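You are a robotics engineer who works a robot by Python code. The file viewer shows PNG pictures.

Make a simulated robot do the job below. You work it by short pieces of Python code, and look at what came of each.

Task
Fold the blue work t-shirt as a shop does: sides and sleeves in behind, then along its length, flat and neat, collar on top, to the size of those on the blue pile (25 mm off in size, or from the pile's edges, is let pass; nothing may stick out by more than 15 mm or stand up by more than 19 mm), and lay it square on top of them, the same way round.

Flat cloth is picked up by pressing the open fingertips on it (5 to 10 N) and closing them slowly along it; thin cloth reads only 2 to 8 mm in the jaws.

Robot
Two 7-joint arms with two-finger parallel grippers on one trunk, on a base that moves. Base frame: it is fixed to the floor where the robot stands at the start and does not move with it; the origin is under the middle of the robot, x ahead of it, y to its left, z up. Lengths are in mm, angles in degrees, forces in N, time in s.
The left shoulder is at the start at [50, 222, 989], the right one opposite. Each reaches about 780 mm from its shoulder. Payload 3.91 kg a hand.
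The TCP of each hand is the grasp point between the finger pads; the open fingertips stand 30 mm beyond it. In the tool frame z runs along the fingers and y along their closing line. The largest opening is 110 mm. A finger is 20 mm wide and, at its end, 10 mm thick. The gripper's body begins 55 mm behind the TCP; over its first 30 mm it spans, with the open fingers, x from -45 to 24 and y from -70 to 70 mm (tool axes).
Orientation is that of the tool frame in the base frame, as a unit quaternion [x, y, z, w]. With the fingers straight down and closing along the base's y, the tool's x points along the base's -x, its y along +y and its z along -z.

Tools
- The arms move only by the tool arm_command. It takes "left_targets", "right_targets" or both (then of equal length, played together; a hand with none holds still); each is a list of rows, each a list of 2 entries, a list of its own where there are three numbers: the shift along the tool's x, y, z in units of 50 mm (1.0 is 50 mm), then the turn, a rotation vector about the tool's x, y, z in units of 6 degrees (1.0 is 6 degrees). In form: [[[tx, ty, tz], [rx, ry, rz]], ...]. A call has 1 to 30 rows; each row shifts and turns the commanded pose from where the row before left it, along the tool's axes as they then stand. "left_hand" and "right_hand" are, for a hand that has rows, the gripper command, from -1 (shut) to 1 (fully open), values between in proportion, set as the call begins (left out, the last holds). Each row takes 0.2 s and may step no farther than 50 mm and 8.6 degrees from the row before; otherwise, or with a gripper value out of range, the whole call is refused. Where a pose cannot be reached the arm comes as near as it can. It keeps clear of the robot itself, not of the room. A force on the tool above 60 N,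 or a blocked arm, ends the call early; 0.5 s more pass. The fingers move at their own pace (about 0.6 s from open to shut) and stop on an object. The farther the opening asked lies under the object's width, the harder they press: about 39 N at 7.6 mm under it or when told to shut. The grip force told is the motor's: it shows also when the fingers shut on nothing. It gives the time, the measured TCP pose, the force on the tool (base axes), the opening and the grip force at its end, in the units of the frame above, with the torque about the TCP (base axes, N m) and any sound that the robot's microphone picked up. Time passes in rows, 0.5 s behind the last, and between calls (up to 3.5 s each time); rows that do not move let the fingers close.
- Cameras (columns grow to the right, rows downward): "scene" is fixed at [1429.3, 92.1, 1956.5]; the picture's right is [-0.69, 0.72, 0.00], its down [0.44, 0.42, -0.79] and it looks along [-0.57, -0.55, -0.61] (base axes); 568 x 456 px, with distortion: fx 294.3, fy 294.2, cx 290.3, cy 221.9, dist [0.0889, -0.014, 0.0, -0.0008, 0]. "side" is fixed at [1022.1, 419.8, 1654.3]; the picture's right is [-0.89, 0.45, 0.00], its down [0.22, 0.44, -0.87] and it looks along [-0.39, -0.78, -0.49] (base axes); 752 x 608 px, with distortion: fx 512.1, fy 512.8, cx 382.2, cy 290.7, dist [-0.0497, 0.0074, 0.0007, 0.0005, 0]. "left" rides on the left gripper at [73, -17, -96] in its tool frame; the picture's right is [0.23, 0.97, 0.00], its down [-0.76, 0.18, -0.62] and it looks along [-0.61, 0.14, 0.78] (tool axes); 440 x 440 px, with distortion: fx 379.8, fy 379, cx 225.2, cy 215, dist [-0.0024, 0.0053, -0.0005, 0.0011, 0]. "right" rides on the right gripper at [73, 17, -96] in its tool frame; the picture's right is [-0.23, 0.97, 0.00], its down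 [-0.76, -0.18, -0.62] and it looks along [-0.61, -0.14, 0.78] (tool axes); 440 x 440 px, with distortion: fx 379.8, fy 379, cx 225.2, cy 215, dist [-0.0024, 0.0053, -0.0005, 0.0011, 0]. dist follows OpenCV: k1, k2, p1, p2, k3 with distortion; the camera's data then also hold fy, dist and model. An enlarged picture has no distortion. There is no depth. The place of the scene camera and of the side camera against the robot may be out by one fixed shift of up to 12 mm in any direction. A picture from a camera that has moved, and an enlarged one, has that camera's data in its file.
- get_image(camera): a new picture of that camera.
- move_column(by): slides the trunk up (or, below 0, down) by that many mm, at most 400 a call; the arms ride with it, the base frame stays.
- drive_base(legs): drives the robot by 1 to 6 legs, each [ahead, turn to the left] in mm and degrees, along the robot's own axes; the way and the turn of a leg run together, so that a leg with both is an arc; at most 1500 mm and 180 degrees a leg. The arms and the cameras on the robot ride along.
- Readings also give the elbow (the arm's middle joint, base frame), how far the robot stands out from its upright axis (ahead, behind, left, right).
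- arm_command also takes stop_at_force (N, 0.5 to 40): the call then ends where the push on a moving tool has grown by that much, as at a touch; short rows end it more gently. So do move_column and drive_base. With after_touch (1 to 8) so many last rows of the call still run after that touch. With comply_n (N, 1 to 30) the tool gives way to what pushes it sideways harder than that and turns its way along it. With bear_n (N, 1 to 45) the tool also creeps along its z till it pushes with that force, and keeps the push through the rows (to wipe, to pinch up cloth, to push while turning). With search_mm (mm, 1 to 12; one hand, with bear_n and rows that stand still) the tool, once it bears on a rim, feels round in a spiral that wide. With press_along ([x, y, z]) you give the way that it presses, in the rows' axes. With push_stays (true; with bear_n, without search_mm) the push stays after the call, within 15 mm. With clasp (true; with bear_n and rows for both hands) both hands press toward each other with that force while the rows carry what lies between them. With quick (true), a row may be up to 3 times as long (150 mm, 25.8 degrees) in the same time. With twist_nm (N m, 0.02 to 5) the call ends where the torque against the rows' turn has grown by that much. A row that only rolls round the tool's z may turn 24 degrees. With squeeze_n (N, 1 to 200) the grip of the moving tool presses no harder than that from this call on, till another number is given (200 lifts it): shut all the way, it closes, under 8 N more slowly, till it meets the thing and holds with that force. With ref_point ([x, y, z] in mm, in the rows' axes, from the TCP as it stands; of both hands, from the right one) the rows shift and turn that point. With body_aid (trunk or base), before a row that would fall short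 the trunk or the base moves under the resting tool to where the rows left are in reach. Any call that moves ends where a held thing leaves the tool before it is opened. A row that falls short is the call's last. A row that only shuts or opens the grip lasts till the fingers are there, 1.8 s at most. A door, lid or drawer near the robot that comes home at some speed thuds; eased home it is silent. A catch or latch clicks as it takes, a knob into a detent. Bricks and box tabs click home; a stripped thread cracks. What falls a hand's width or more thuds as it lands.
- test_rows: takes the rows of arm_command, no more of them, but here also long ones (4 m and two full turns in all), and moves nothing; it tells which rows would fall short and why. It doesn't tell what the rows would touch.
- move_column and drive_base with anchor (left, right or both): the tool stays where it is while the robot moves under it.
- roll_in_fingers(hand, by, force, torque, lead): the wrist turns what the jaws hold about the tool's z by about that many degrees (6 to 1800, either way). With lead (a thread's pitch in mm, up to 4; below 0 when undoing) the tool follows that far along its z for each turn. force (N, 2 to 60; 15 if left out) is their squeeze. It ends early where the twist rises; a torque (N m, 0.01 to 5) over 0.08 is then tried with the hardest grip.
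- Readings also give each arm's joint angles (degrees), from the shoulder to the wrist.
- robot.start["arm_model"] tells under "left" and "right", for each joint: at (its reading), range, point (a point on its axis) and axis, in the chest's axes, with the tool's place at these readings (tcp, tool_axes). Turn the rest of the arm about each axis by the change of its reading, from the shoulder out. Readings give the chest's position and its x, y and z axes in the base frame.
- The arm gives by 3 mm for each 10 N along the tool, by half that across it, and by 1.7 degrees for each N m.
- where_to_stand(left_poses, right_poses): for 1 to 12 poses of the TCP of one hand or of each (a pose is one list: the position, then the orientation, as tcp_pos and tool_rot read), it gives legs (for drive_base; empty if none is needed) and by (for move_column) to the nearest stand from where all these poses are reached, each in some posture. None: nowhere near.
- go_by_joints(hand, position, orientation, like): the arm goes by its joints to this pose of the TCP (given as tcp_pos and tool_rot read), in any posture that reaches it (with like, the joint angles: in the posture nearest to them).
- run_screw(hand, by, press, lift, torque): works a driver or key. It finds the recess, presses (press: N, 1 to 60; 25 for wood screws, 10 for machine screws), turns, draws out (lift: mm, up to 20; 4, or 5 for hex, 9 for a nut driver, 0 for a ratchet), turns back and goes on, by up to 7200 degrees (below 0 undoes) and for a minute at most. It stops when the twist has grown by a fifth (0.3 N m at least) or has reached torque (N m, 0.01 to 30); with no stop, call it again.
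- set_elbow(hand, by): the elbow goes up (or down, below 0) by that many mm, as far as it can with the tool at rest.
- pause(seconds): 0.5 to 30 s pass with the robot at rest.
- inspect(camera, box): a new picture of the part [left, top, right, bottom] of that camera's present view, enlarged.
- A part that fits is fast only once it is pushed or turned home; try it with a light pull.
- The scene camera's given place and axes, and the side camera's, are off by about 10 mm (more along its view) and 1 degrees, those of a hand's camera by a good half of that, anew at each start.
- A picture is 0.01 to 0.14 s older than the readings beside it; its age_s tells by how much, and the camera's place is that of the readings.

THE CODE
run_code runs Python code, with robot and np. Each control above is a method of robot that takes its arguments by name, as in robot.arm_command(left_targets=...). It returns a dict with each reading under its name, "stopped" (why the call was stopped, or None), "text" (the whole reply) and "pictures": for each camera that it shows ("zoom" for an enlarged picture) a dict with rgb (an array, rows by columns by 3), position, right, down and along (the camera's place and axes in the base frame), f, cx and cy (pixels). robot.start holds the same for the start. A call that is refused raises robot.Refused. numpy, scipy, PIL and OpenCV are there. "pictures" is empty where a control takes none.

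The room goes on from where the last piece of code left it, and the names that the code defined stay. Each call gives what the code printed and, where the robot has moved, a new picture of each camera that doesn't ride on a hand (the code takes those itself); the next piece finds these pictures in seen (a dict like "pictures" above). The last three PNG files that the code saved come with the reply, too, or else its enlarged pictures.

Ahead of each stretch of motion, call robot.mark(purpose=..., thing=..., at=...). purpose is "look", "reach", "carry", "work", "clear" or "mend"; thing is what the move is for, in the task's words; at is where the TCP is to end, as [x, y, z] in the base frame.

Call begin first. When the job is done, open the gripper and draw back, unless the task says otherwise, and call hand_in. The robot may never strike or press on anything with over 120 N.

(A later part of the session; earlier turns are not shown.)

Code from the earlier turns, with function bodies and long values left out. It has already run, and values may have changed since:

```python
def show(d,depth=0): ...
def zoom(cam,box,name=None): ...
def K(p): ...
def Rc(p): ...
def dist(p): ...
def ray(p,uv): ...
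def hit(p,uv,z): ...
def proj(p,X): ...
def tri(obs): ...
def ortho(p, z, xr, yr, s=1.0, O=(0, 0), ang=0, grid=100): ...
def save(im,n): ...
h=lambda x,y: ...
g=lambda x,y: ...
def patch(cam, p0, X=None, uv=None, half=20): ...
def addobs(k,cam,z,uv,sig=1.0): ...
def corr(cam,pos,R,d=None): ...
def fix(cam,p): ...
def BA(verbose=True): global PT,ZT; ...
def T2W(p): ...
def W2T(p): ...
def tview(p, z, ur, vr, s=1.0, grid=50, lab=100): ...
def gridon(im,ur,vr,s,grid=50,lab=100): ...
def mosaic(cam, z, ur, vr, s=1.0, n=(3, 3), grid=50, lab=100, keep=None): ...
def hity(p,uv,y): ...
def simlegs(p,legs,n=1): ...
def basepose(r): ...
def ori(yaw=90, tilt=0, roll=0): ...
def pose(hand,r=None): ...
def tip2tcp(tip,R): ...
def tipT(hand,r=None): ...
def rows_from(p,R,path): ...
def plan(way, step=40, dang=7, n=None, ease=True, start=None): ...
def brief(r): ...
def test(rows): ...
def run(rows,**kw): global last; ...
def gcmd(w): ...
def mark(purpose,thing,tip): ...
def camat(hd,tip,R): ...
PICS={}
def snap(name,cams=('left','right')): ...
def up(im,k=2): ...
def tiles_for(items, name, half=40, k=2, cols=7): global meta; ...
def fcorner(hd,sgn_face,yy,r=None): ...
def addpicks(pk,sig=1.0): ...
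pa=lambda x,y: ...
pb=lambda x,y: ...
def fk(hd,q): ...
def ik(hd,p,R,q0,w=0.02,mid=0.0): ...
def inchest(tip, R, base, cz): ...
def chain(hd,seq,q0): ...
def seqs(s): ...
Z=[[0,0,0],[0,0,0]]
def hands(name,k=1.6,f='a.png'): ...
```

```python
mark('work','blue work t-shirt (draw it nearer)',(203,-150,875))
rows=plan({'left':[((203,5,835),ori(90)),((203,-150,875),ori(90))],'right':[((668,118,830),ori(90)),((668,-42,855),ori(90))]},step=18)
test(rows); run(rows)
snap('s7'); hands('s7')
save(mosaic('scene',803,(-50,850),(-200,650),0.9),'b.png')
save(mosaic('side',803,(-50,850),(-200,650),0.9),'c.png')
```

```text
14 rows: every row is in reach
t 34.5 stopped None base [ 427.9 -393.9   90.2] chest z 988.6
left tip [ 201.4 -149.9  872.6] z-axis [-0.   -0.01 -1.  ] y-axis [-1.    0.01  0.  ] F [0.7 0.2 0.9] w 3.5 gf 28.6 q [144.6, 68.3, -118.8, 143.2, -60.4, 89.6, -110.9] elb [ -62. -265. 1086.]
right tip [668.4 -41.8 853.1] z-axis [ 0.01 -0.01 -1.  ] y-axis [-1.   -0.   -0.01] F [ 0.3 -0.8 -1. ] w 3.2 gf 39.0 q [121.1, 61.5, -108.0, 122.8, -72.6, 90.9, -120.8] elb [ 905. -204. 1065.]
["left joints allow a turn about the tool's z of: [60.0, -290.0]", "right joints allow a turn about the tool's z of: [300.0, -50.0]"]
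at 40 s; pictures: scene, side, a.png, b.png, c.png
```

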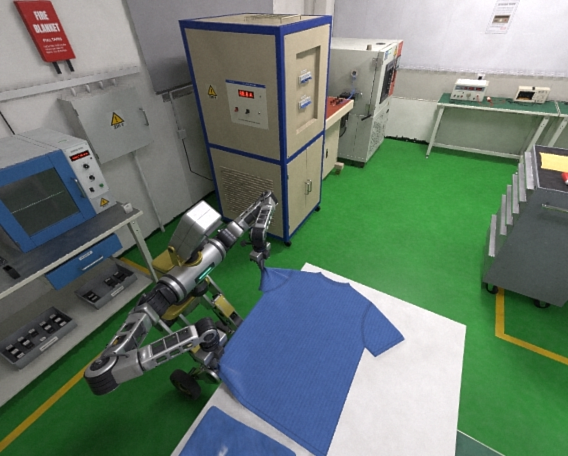

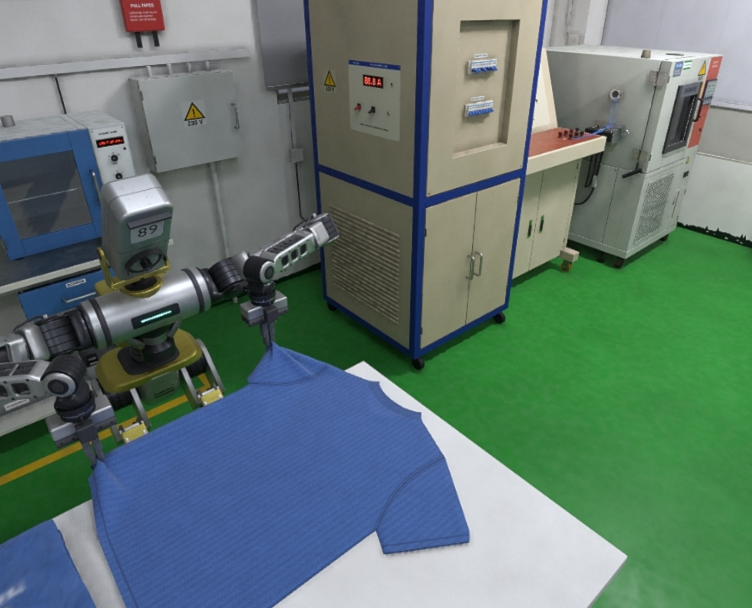

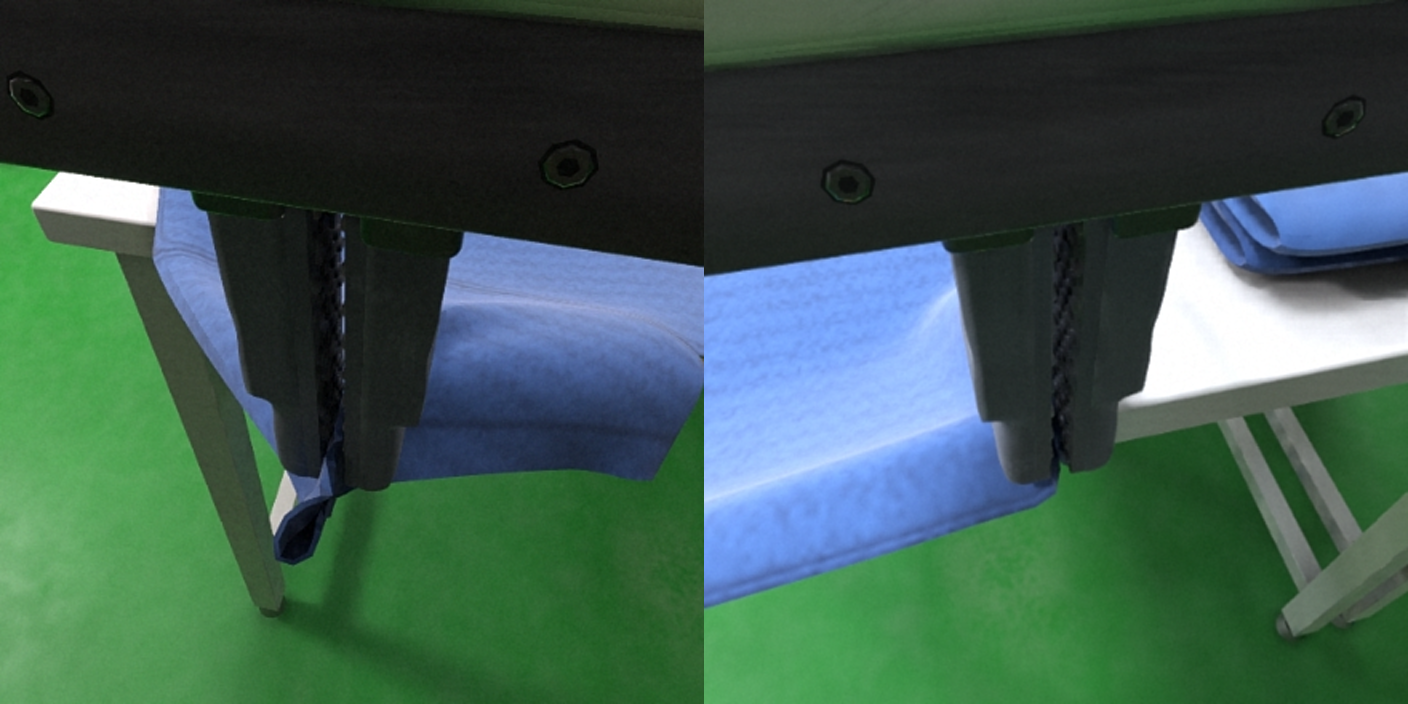

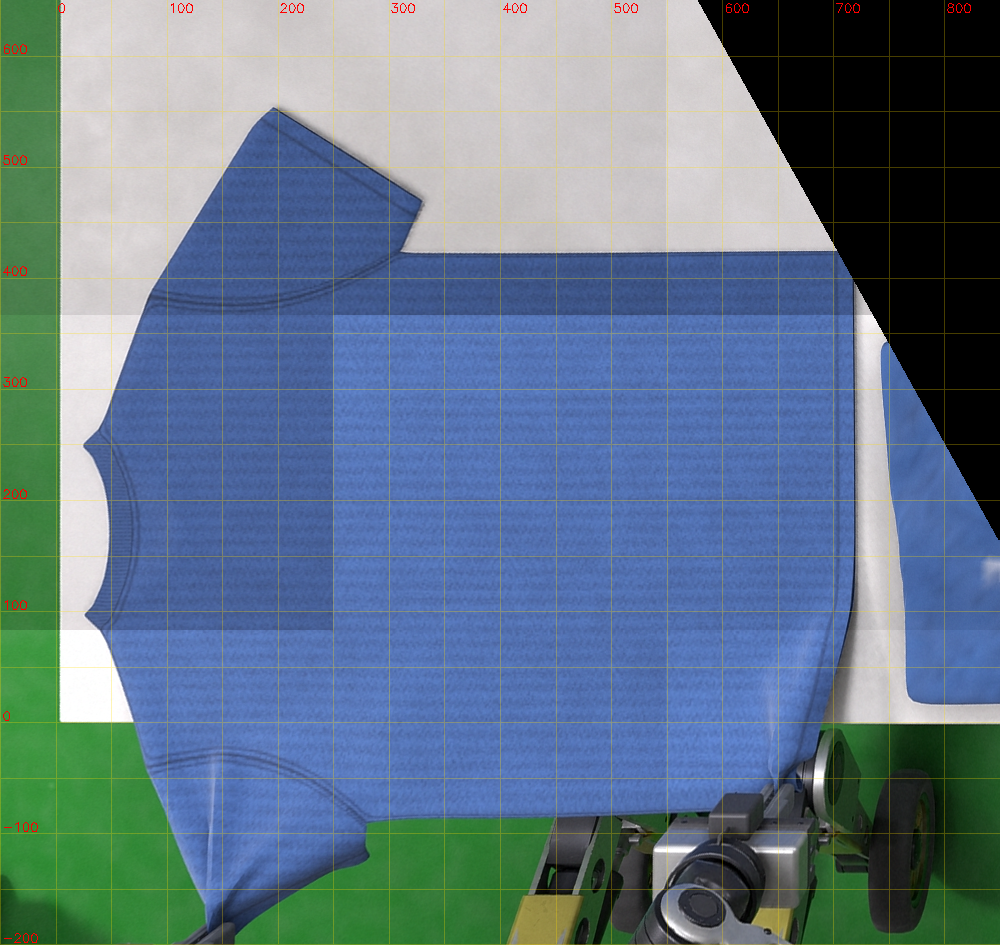

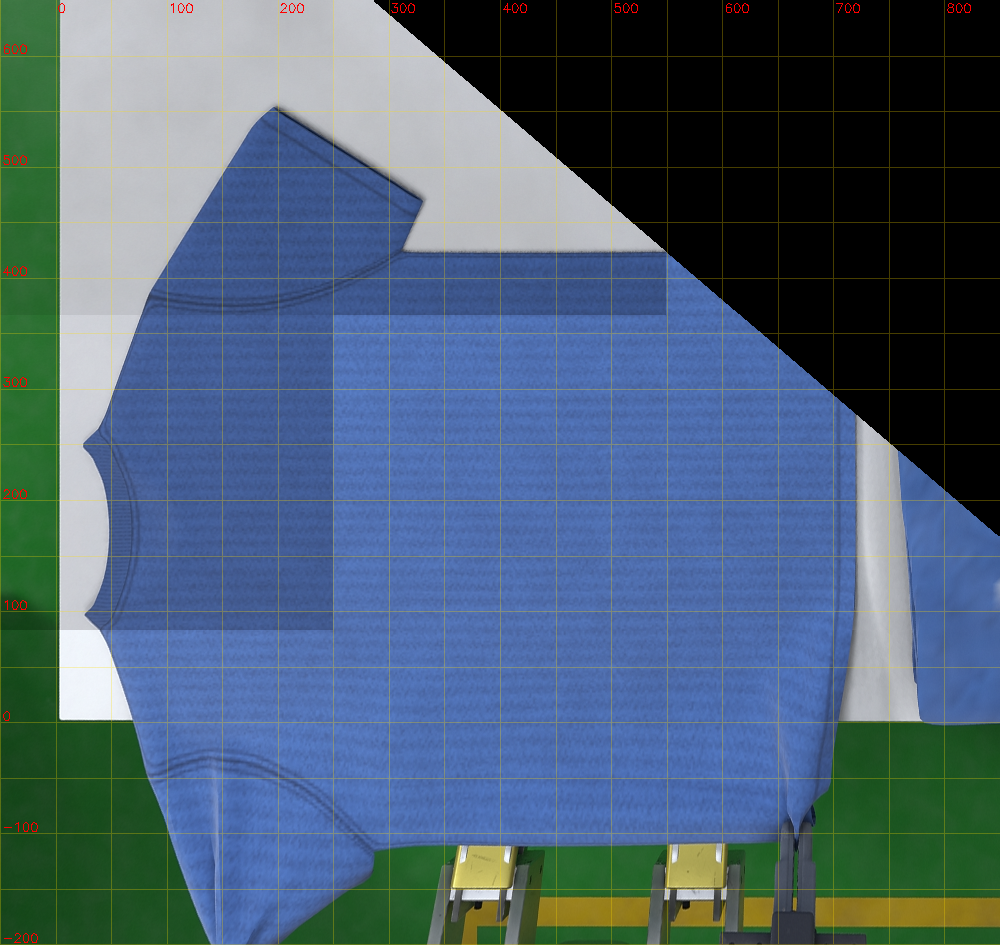

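```python
mark('work','blue work t-shirt (fold near side in)',(203,120,965))
def arcpts(vm,R,H,angs,u,tilts,z0=804,sg=1):
    return [((u,vm-sg*R*np.cos(np.radians(a)),z0+H*np.sin(np.radians(a))),ori(90,t)) for a,t in zip(angs,tilts)]
angs=[45,70,95,118]; tl=[-4,-10,-16,-22]
rows=plan({'left':arcpts(34,192,185,angs,203,tl),'right':arcpts(34,90,88,[52,75,97,118],668,tl)},step=24)
test(rows); run(rows)
snap('s8'); hands('s8')
za=zoom('scene',[150,220,300,340],'b.png'); zb=zoom('side',[60,290,260,450],'c.png')
```

```text
16 rows: left hand would fall short: row 16 (row 16: joint 3, 6 at its end (1 is at the shoulder); short by 11.0 mm and 1.0 degrees; the last pose is in reach with the trunk moved by 50.0 mm; with body_aid the robot looks for a place from which the rows are in reach)
t 43.8 stopped None base [ 427.9 -393.9   90.2] chest z 988.1
left tip [202.1 114.5 971.9] z-axis [ 0.   -0.36 -0.93] y-axis [-1. -0. -0.] F [ 1.1 -3.8 -1.5] w 3.5 gf 27.3 q [123.6, 10.0, -147.2, 34.6, -28.4, 115.2, -169.8] elb [ 166.  -90. 1137.]
right tip [668.1  75.5 880.7] z-axis [ 0.   -0.37 -0.93] y-axis [-1. -0. -0.] F [-0.5  0.3 -0.2] w 3.2 gf 39.2 q [111.0, 33.1, -109.0, 66.5, -59.5, 109.4, -147.4] elb [ 799.  -99. 1075.]
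['left hand out of reach, approached as far as the arm can: row 16 (row 16: joint 3, 6 at its end (1 is at the shoulder); short by 11.0 mm and 1.0 degrees)', "left joints allow a turn about the tool's z of: [0.0, -340.0]", "right joints allow a turn about the tool's z of: [330.0, -20.0]"]
at 44 s; pictures: scene, side, a.png, b.png, c.png
```

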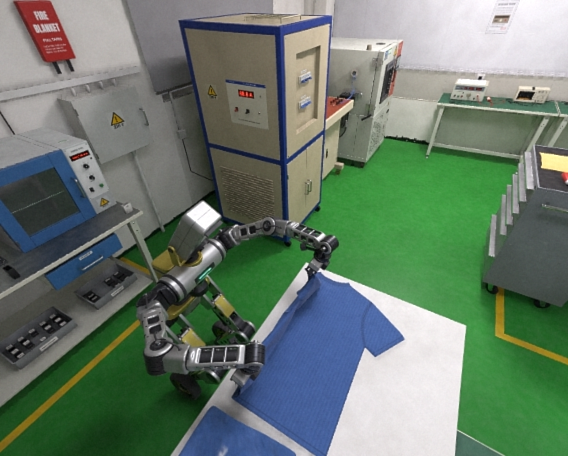

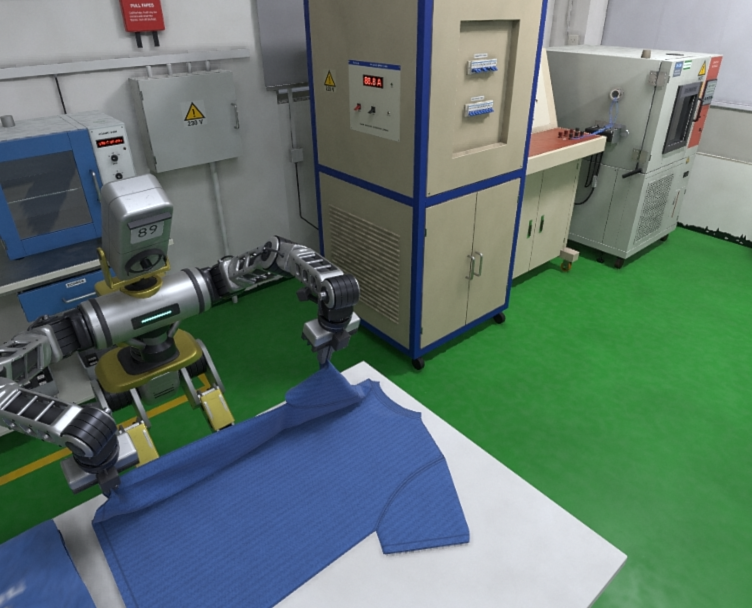

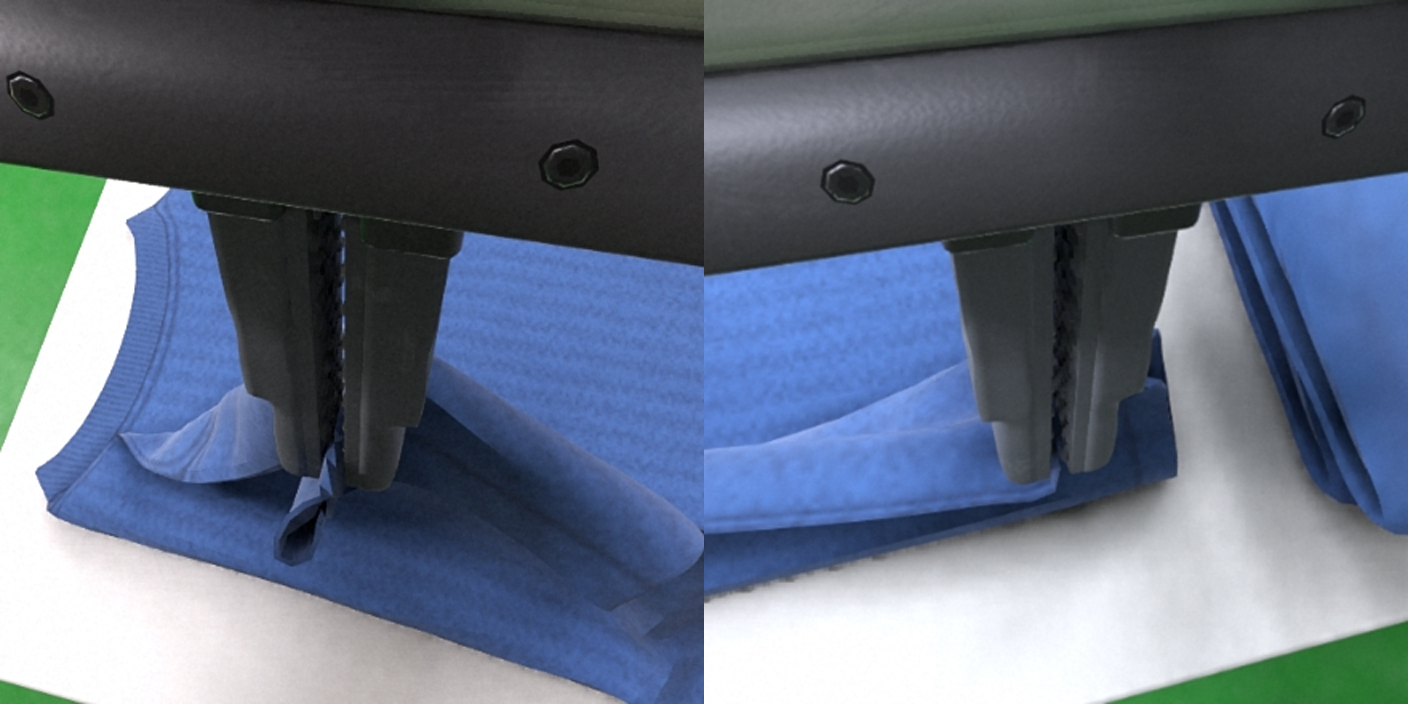

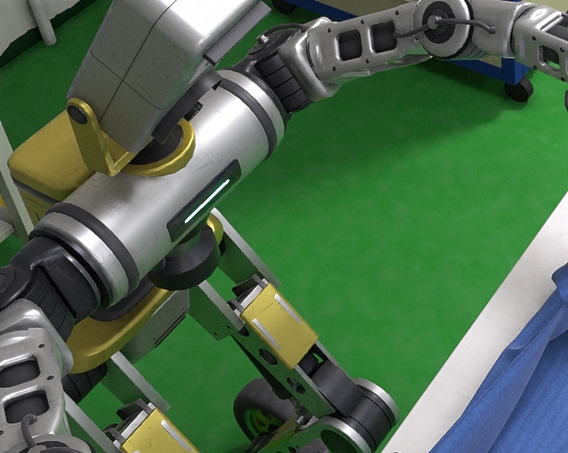

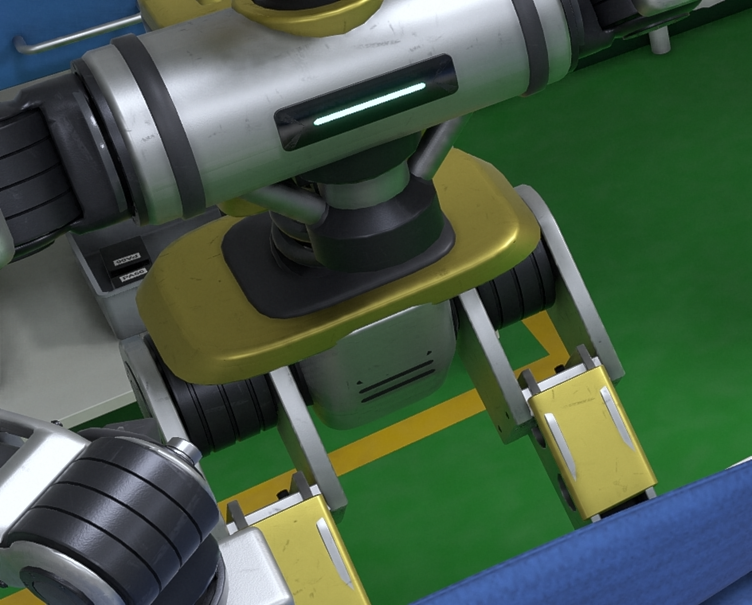

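```python
def top(z=803,ur=(-50,850),vr=(-60,600),s=0.9,names=('b.png','c.png')):
    save(mosaic('scene',z,ur,vr,s),names[0]); save(mosaic('side',z,ur,vr,s),names[1])
top()
save(np.hstack([tview(fix('left',PICS[('s8','left')]),805,(0,400),(0,300),0.5),tview(fix('right',PICS[('s8','right')]),805,(500,800),(0,300),0.5)]),'a.png')
A_,B_=fix('scene',za),fix('side',zb)
for n,(a,b) in {'ledR':((187,225),(316,123)),'ledL':((228,182),(424,87)),'waist':((207,272),(390,266)),'plateL':((266,283),(602,365))}.items():
    X,e=tri([(A_,a),(B_,b)]); print(n,np.round(W2T(X)-[427.9,-393.9,0]),e)
```

```text
ledR [ 39. 119. 990.] [array([ 0.3, -0.9]), array([-1. ,  1.3])]
ledL [-35. 114. 986.] [array([ 0., -0.]), array([-0.1,  0. ])]
waist [  6.  77. 836.] [array([-0.9,  3.6]), array([ 3.6, -5.4])]
plateL [-153.  -10.  592.] [array([ 0.2, -0.7]), array([-0.8,  1. ])]
at 44 s; pictures: b.png, c.png, a.png
```

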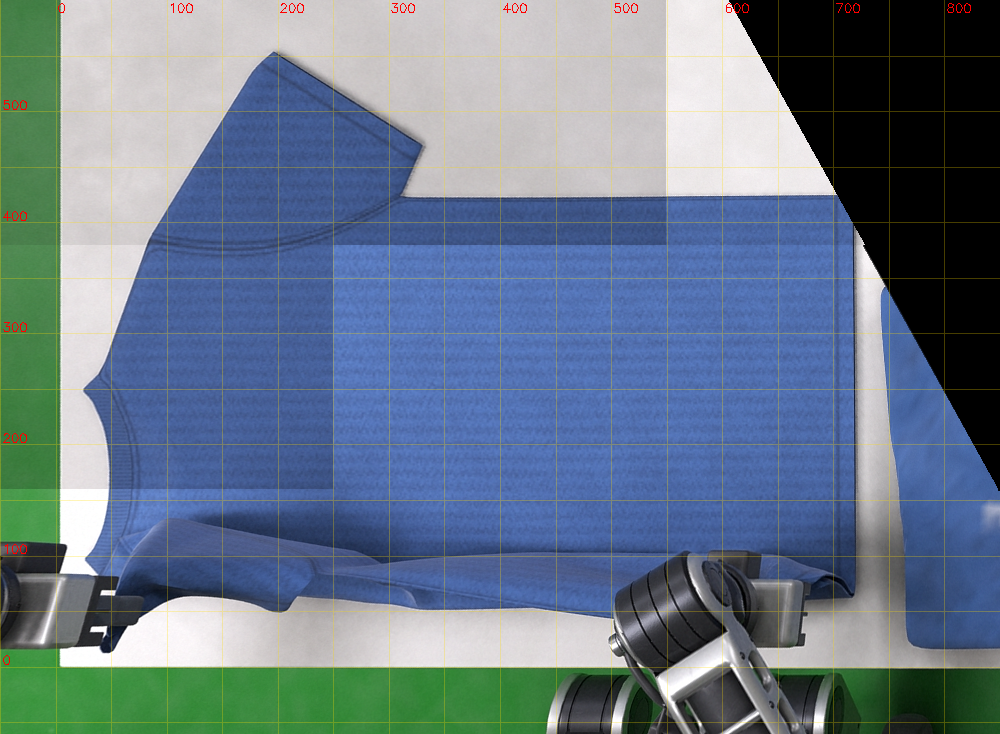

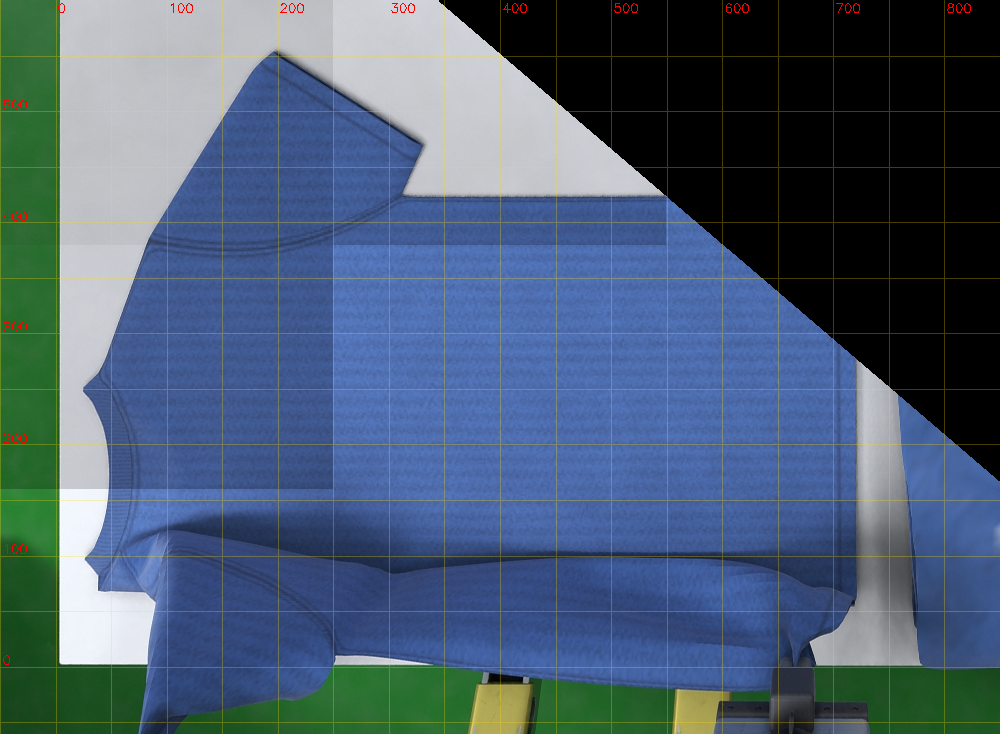

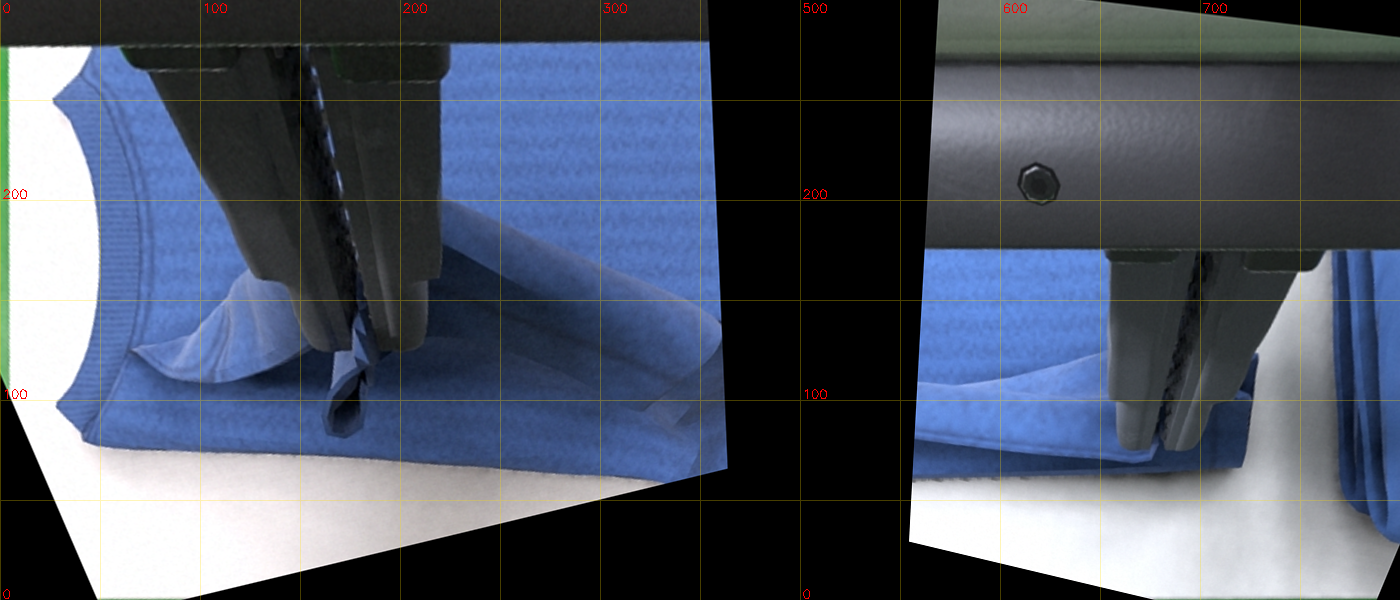

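```python
def go(rows,**kw):
    t=test(rows)
    if 'every row is in reach' not in t['text']: print('NOT RUN'); return None
    return run(rows,**kw)
mark('mend','blue work t-shirt (reopen near crease)',(203,-75,965))
go(plan({'left':[((203,25,1000),ori(90,-18)),((203,-75,966),ori(90,-12))],'right':[((668,25,897),ori(90,-18)),((668,-30,866),ori(90,-12))]},step=22))
snap('s9'); hands('s9'); top()
```

```text
11 rows: every row is in reach
t 47.1 stopped None base [ 427.9 -393.9   90.2] chest z 987.7
left tip [203.5 -75.2 965.4] z-axis [-0.   -0.21 -0.98] y-axis [-1. -0.  0.] F [ 0.1 -0.4 -0.5] w 3.5 gf 27.9 q [147.5, 49.2, -123.3, 109.5, -43.7, 100.1, -128.9] elb [  -7. -226. 1157.]
right tip [668.1 -29.8 866. ] z-axis [-0.   -0.21 -0.98] y-axis [-1.  0.  0.] F [-1.3  0.2 -0.1] w 3.2 gf 38.5 q [119.6, 54.3, -109.0, 108.8, -62.6, 97.4, -127.3] elb [ 883. -176. 1075.]
["left joints allow a turn about the tool's z of: [50.0, -310.0]", "right joints allow a turn about the tool's z of: [310.0, -50.0]"]
at 48 s; pictures: scene, side, a.png, b.png, c.png
```

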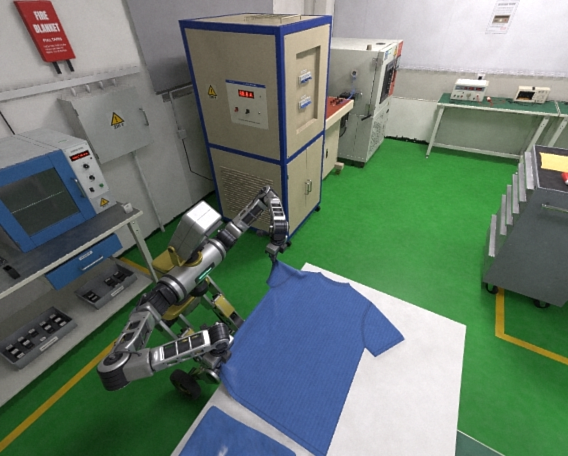

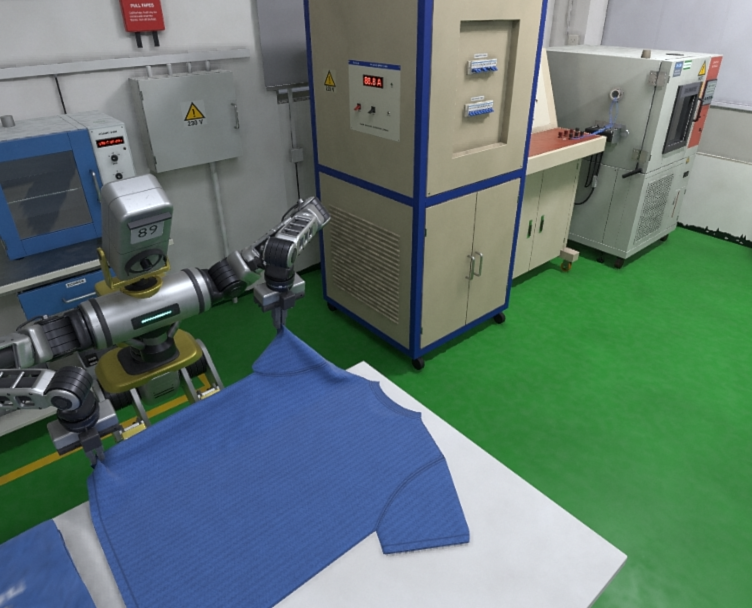

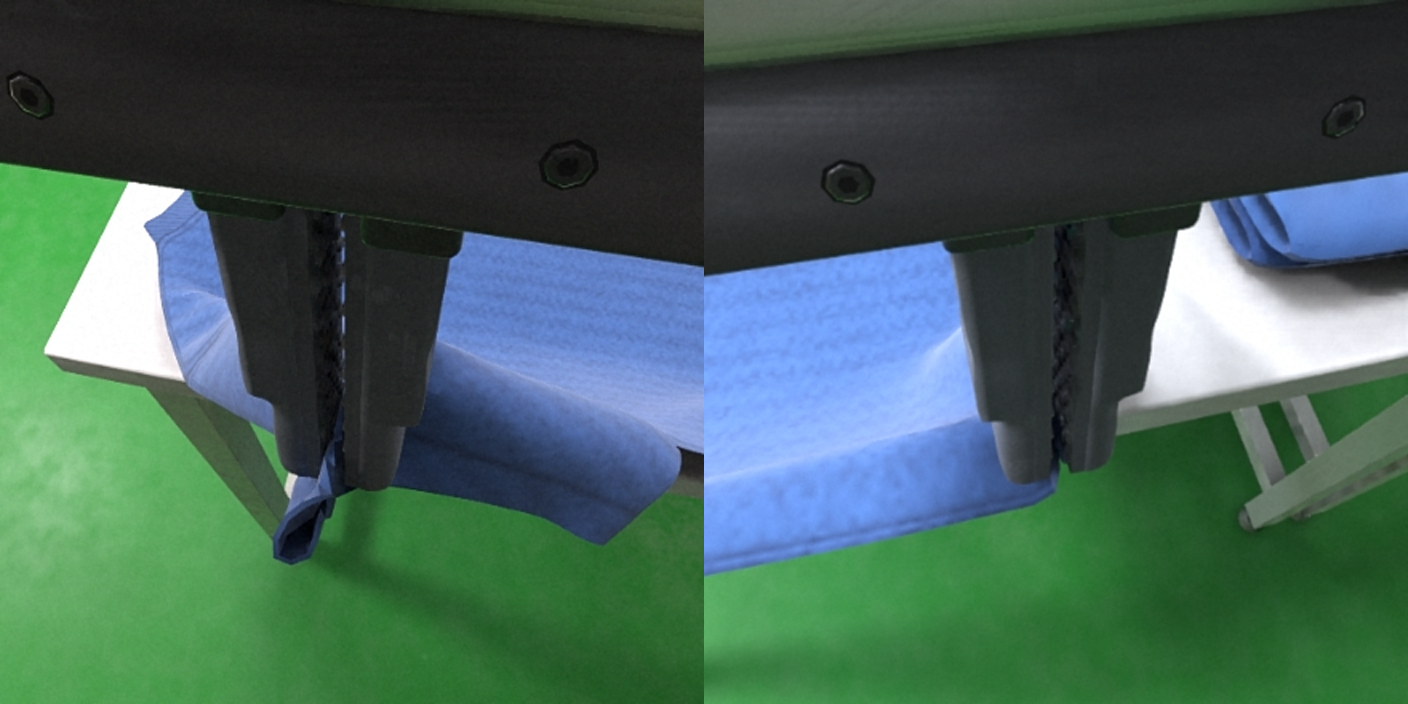

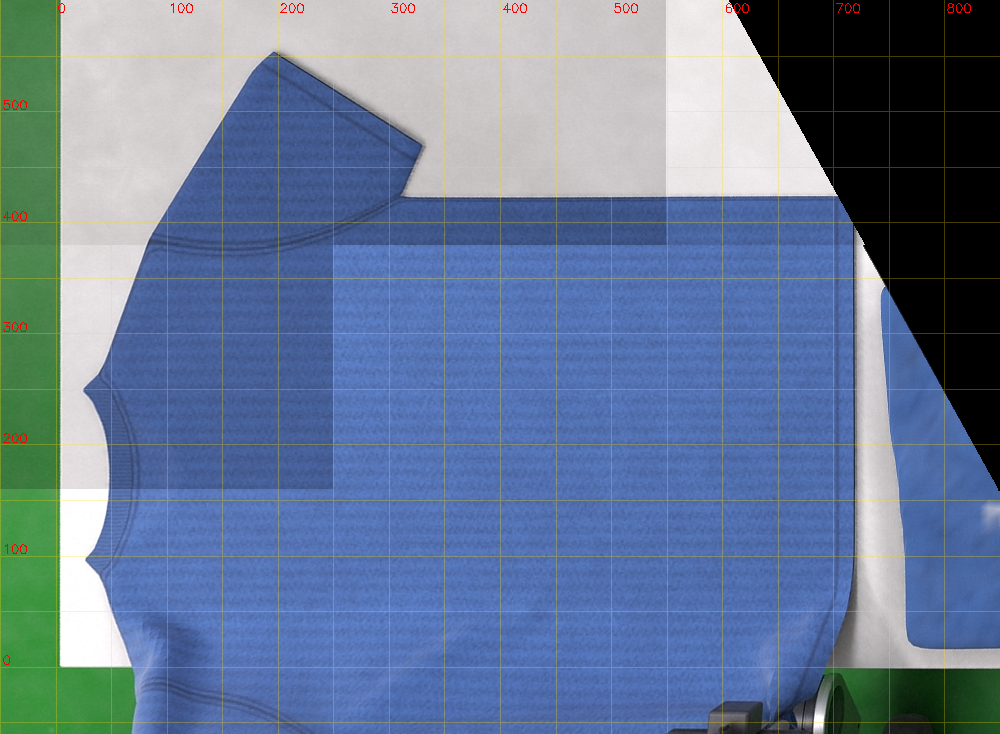

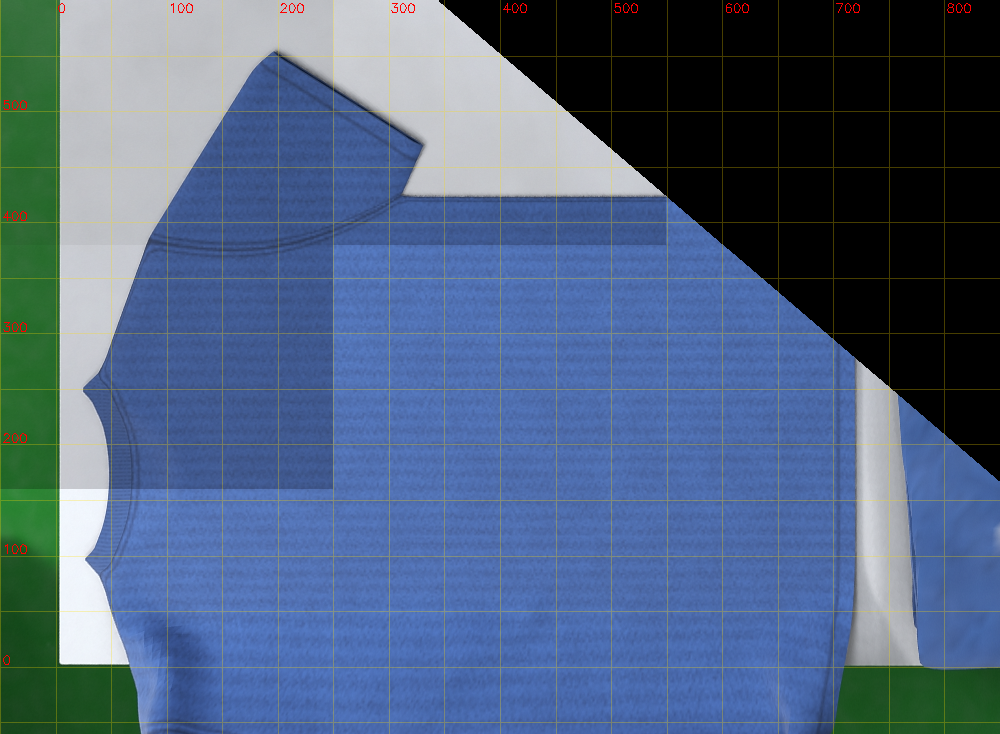

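```python
mark('work','blue work t-shirt (fold near side in)',(203,80,900))
go(plan({'left':[((203,-15,966),ori(90,-22)),((203,35,938),ori(90,-26)),((203,80,898),ori(90,-28))],'right':[((668,2,870),ori(90,-22)),((668,26,860),ori(90,-27)),((668,45,843),ori(90,-32))]},step=18))
snap('s10'); hands('s10'); 
save(mosaic('side',803,(-50,850),(-60,600),0.9),'b.png')
save(np.hstack([tview(fix('left',PICS[('s10','left')]),805,(0,400),(-50,250),0.5),tview(fix('right',PICS[('s10','right')]),805,(500,800),(-50,250),0.5)]),'c.png')
```

```text
12 rows: every row is in reach
t 50.8 stopped None base [ 427.9 -393.9   90.2] chest z 989.1
left tip [202.9  80.4 898.5] z-axis [-0.   -0.47 -0.88] y-axis [-1. -0.  0.] F [-0.7 -2.9  0. ] w 3.5 gf 27.8 q [116.2, 22.7, -125.3, 54.6, -45.5, 111.5, -155.4] elb [ 107.  -89. 1103.]
right tip [668.2  45.3 843.4] z-axis [ 0.   -0.53 -0.85] y-axis [-1.   -0.01  0.  ] F [ 0.5 -0.2  0.9] w 3.2 gf 38.9 q [106.0, 33.7, -110.8, 68.1, -56.1, 111.3, -146.5] elb [ 801.  -94. 1053.]
["left joints allow a turn about the tool's z of: [20.0, -330.0]", "right joints allow a turn about the tool's z of: [330.0, -20.0]"]
at 51 s; pictures: scene, side, a.png, b.png, c.png
```

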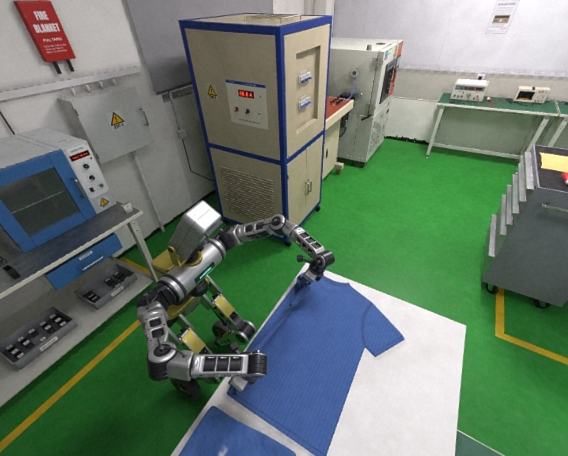

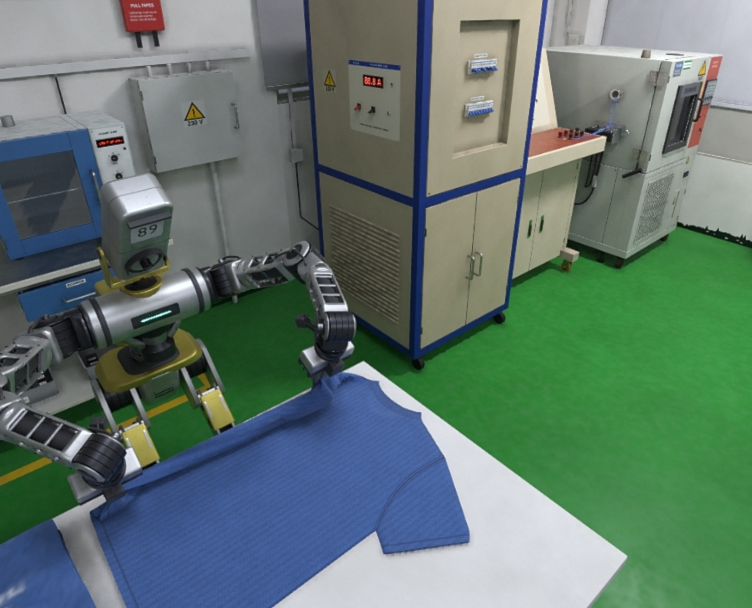

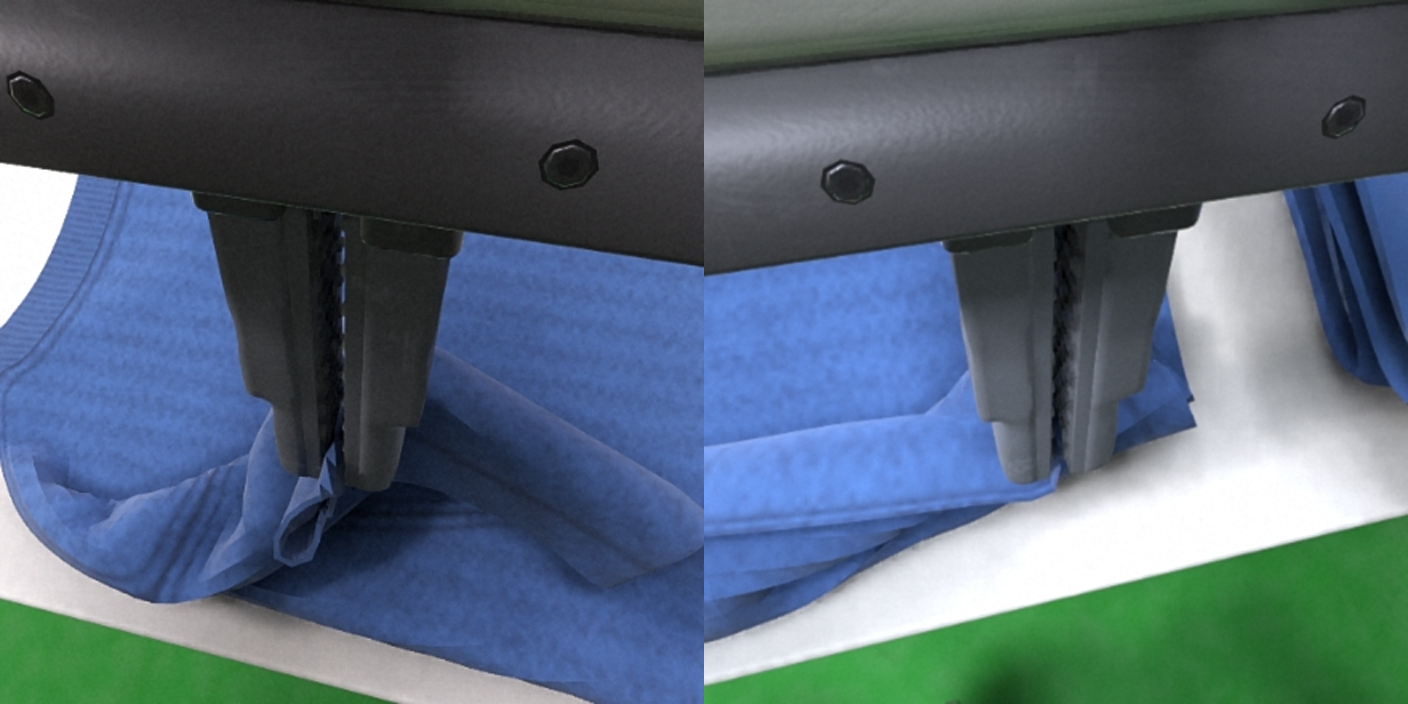

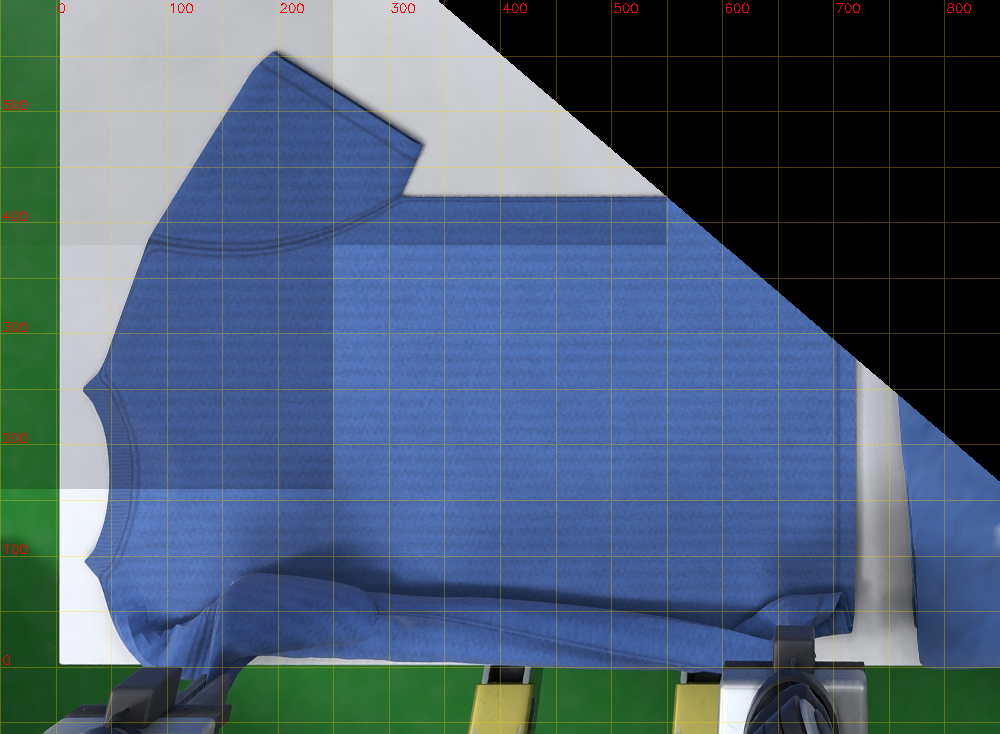

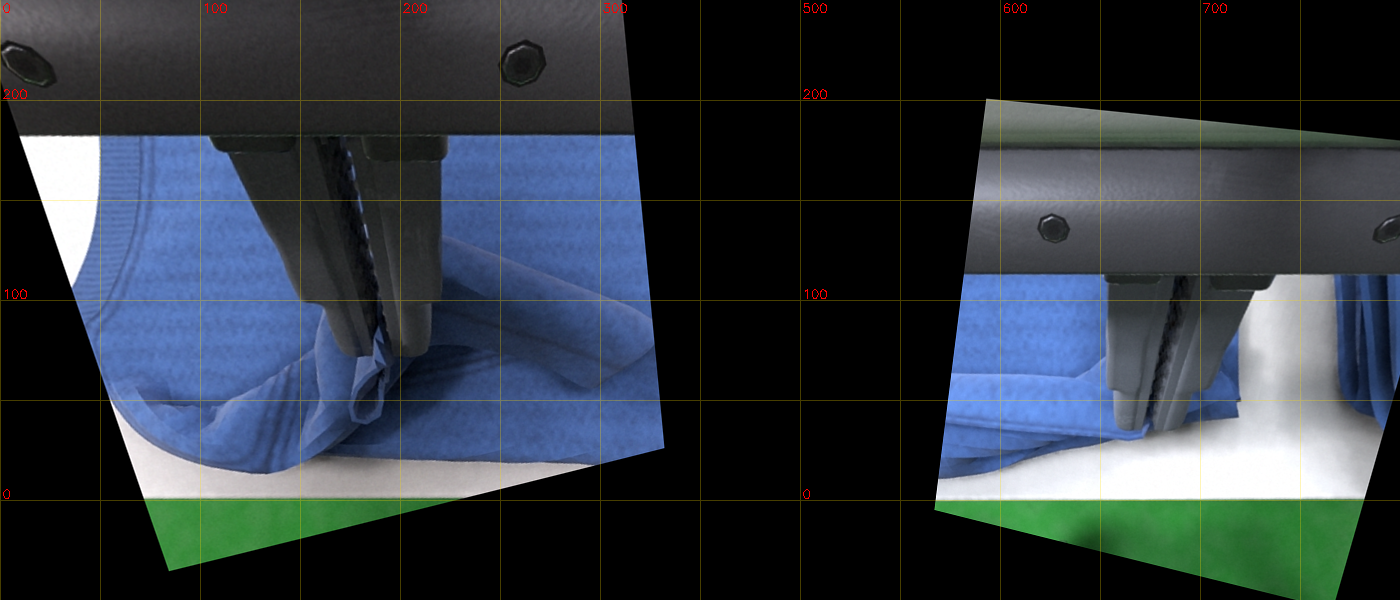

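```python
mark('work','blue work t-shirt (fold near side in)',(203,80,898))
last=robot.drive_base(legs=[[255,0]],anchor='both'); brief(last)
snap('s11'); hands('s11')
for t in(-50,-60,-70):
    test(plan({'left':[((203,150,845),ori(90,t*0.8)),((203,205,818),ori(90,t))],'right':[((668,72,828),ori(90,t*0.8)),((668,100,818),ori(90,t))]},step=18))
```

```text
t 57.0 stopped None base [ 430.3 -137.1   90.2] chest z 987.8
left tip [202.4  81.3 898.7] z-axis [-0.   -0.47 -0.88] y-axis [-1. -0.  0.] F [-2.2 -0.2  0.3] w 3.5 gf 27.4 q [143.6, 57.2, -127.7, 127.7, -38.9, 97.2, -120.8] elb [ -35.   23. 1121.]
right tip [667.4  47.  843.6] z-axis [ 0.   -0.53 -0.85] y-axis [-1.   -0.01  0.  ] F [ 0.3 -0.3 -0.6] w 3.2 gf 38.9 q [119.1, 68.6, -111.2, 136.4, -49.4, 99.8, -112.8] elb [ 922.   27. 1043.]
10 rows: every row is in reach
10 rows: every row is in reach
10 rows: left hand would fall short: row 10 (row 10: joint 3, 6 at its end (1 is at the shoulder); short by 12.0 mm and 3.0 degrees; the last pose is in reach with the trunk moved by 100.0 mm; with body_aid the robot looks for a place from which the rows are in reach)
at 57 s; pictures: scene, side, a.png
```

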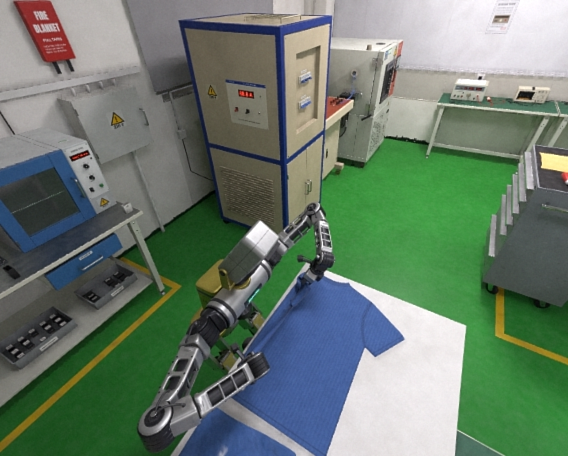

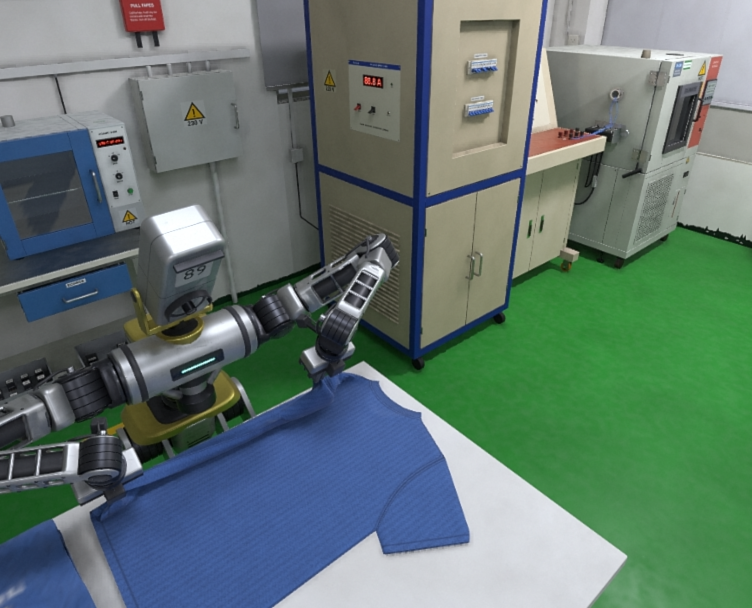

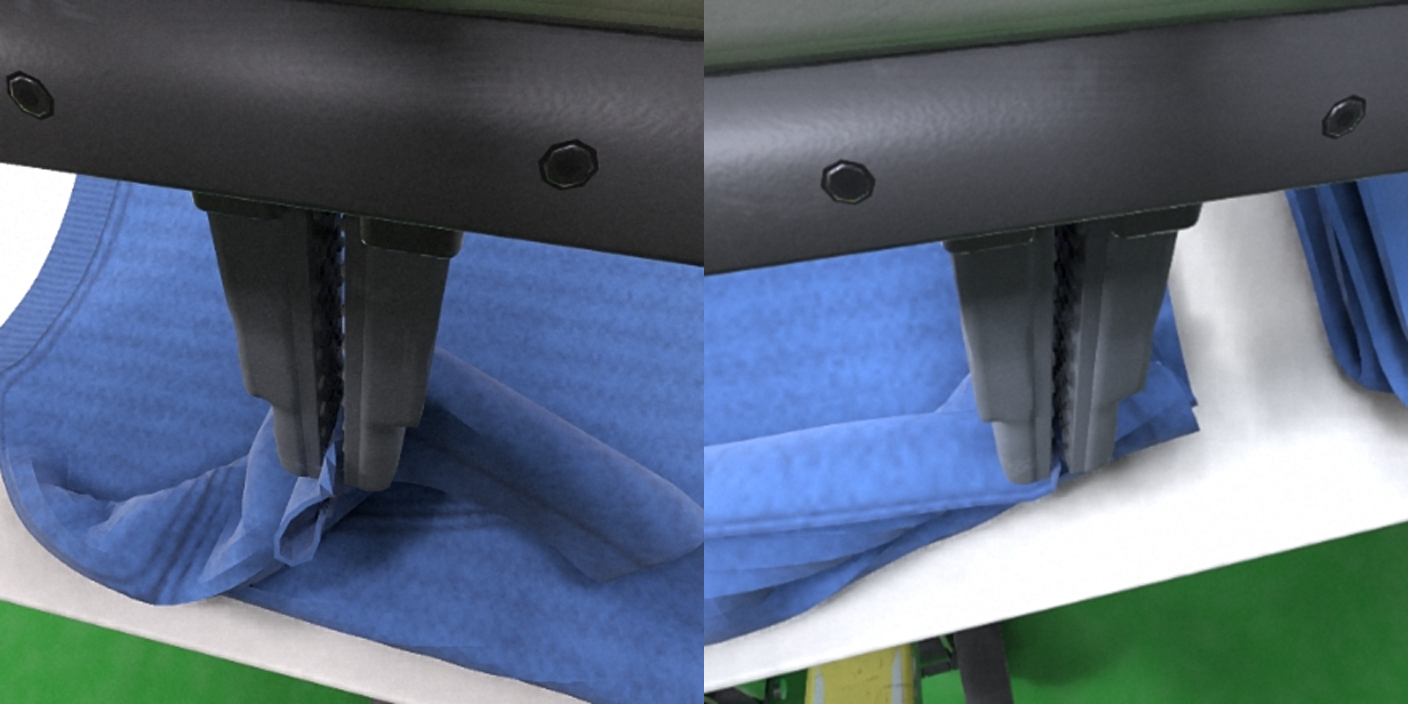

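```python
mark('work','blue work t-shirt (fold near side in)',(203,198,822))
go(plan({'left':[((203,145,855),ori(90,-45)),((203,198,822),ori(90,-58))],'right':[((668,70,832),ori(90,-47)),((668,95,821),ori(90,-58))]},step=16))
snap('s12'); hands('s12'); top()
```

```text
11 rows: every row is in reach
t 59.8 stopped None base [ 430.3 -137.1   90.2] chest z 988.0
left tip [202.9 197.3 822.3] z-axis [ 0.   -0.85 -0.53] y-axis [-1. -0.  0.] F [-1.7 -3.3 -0.1] w 3.5 gf 27.3 q [109.0, 31.5, -131.9, 79.6, -33.4, 111.9, -145.4] elb [  64.  161. 1061.]
right tip [668.2  94.9 821.4] z-axis [ 0.   -0.85 -0.53] y-axis [-1.  0. -0.] F [ 1.9 -0.8  3.6] w 3.2 gf 39.2 q [103.0, 53.0, -116.4, 108.8, -41.2, 108.7, -125.5] elb [ 878.  103. 1023.]
["left joints allow a turn about the tool's z of: [30.0, -320.0]", "right joints allow a turn about the tool's z of: [310.0, -50.0]"]
at 60 s; pictures: scene, side, a.png, b.png, c.png
```

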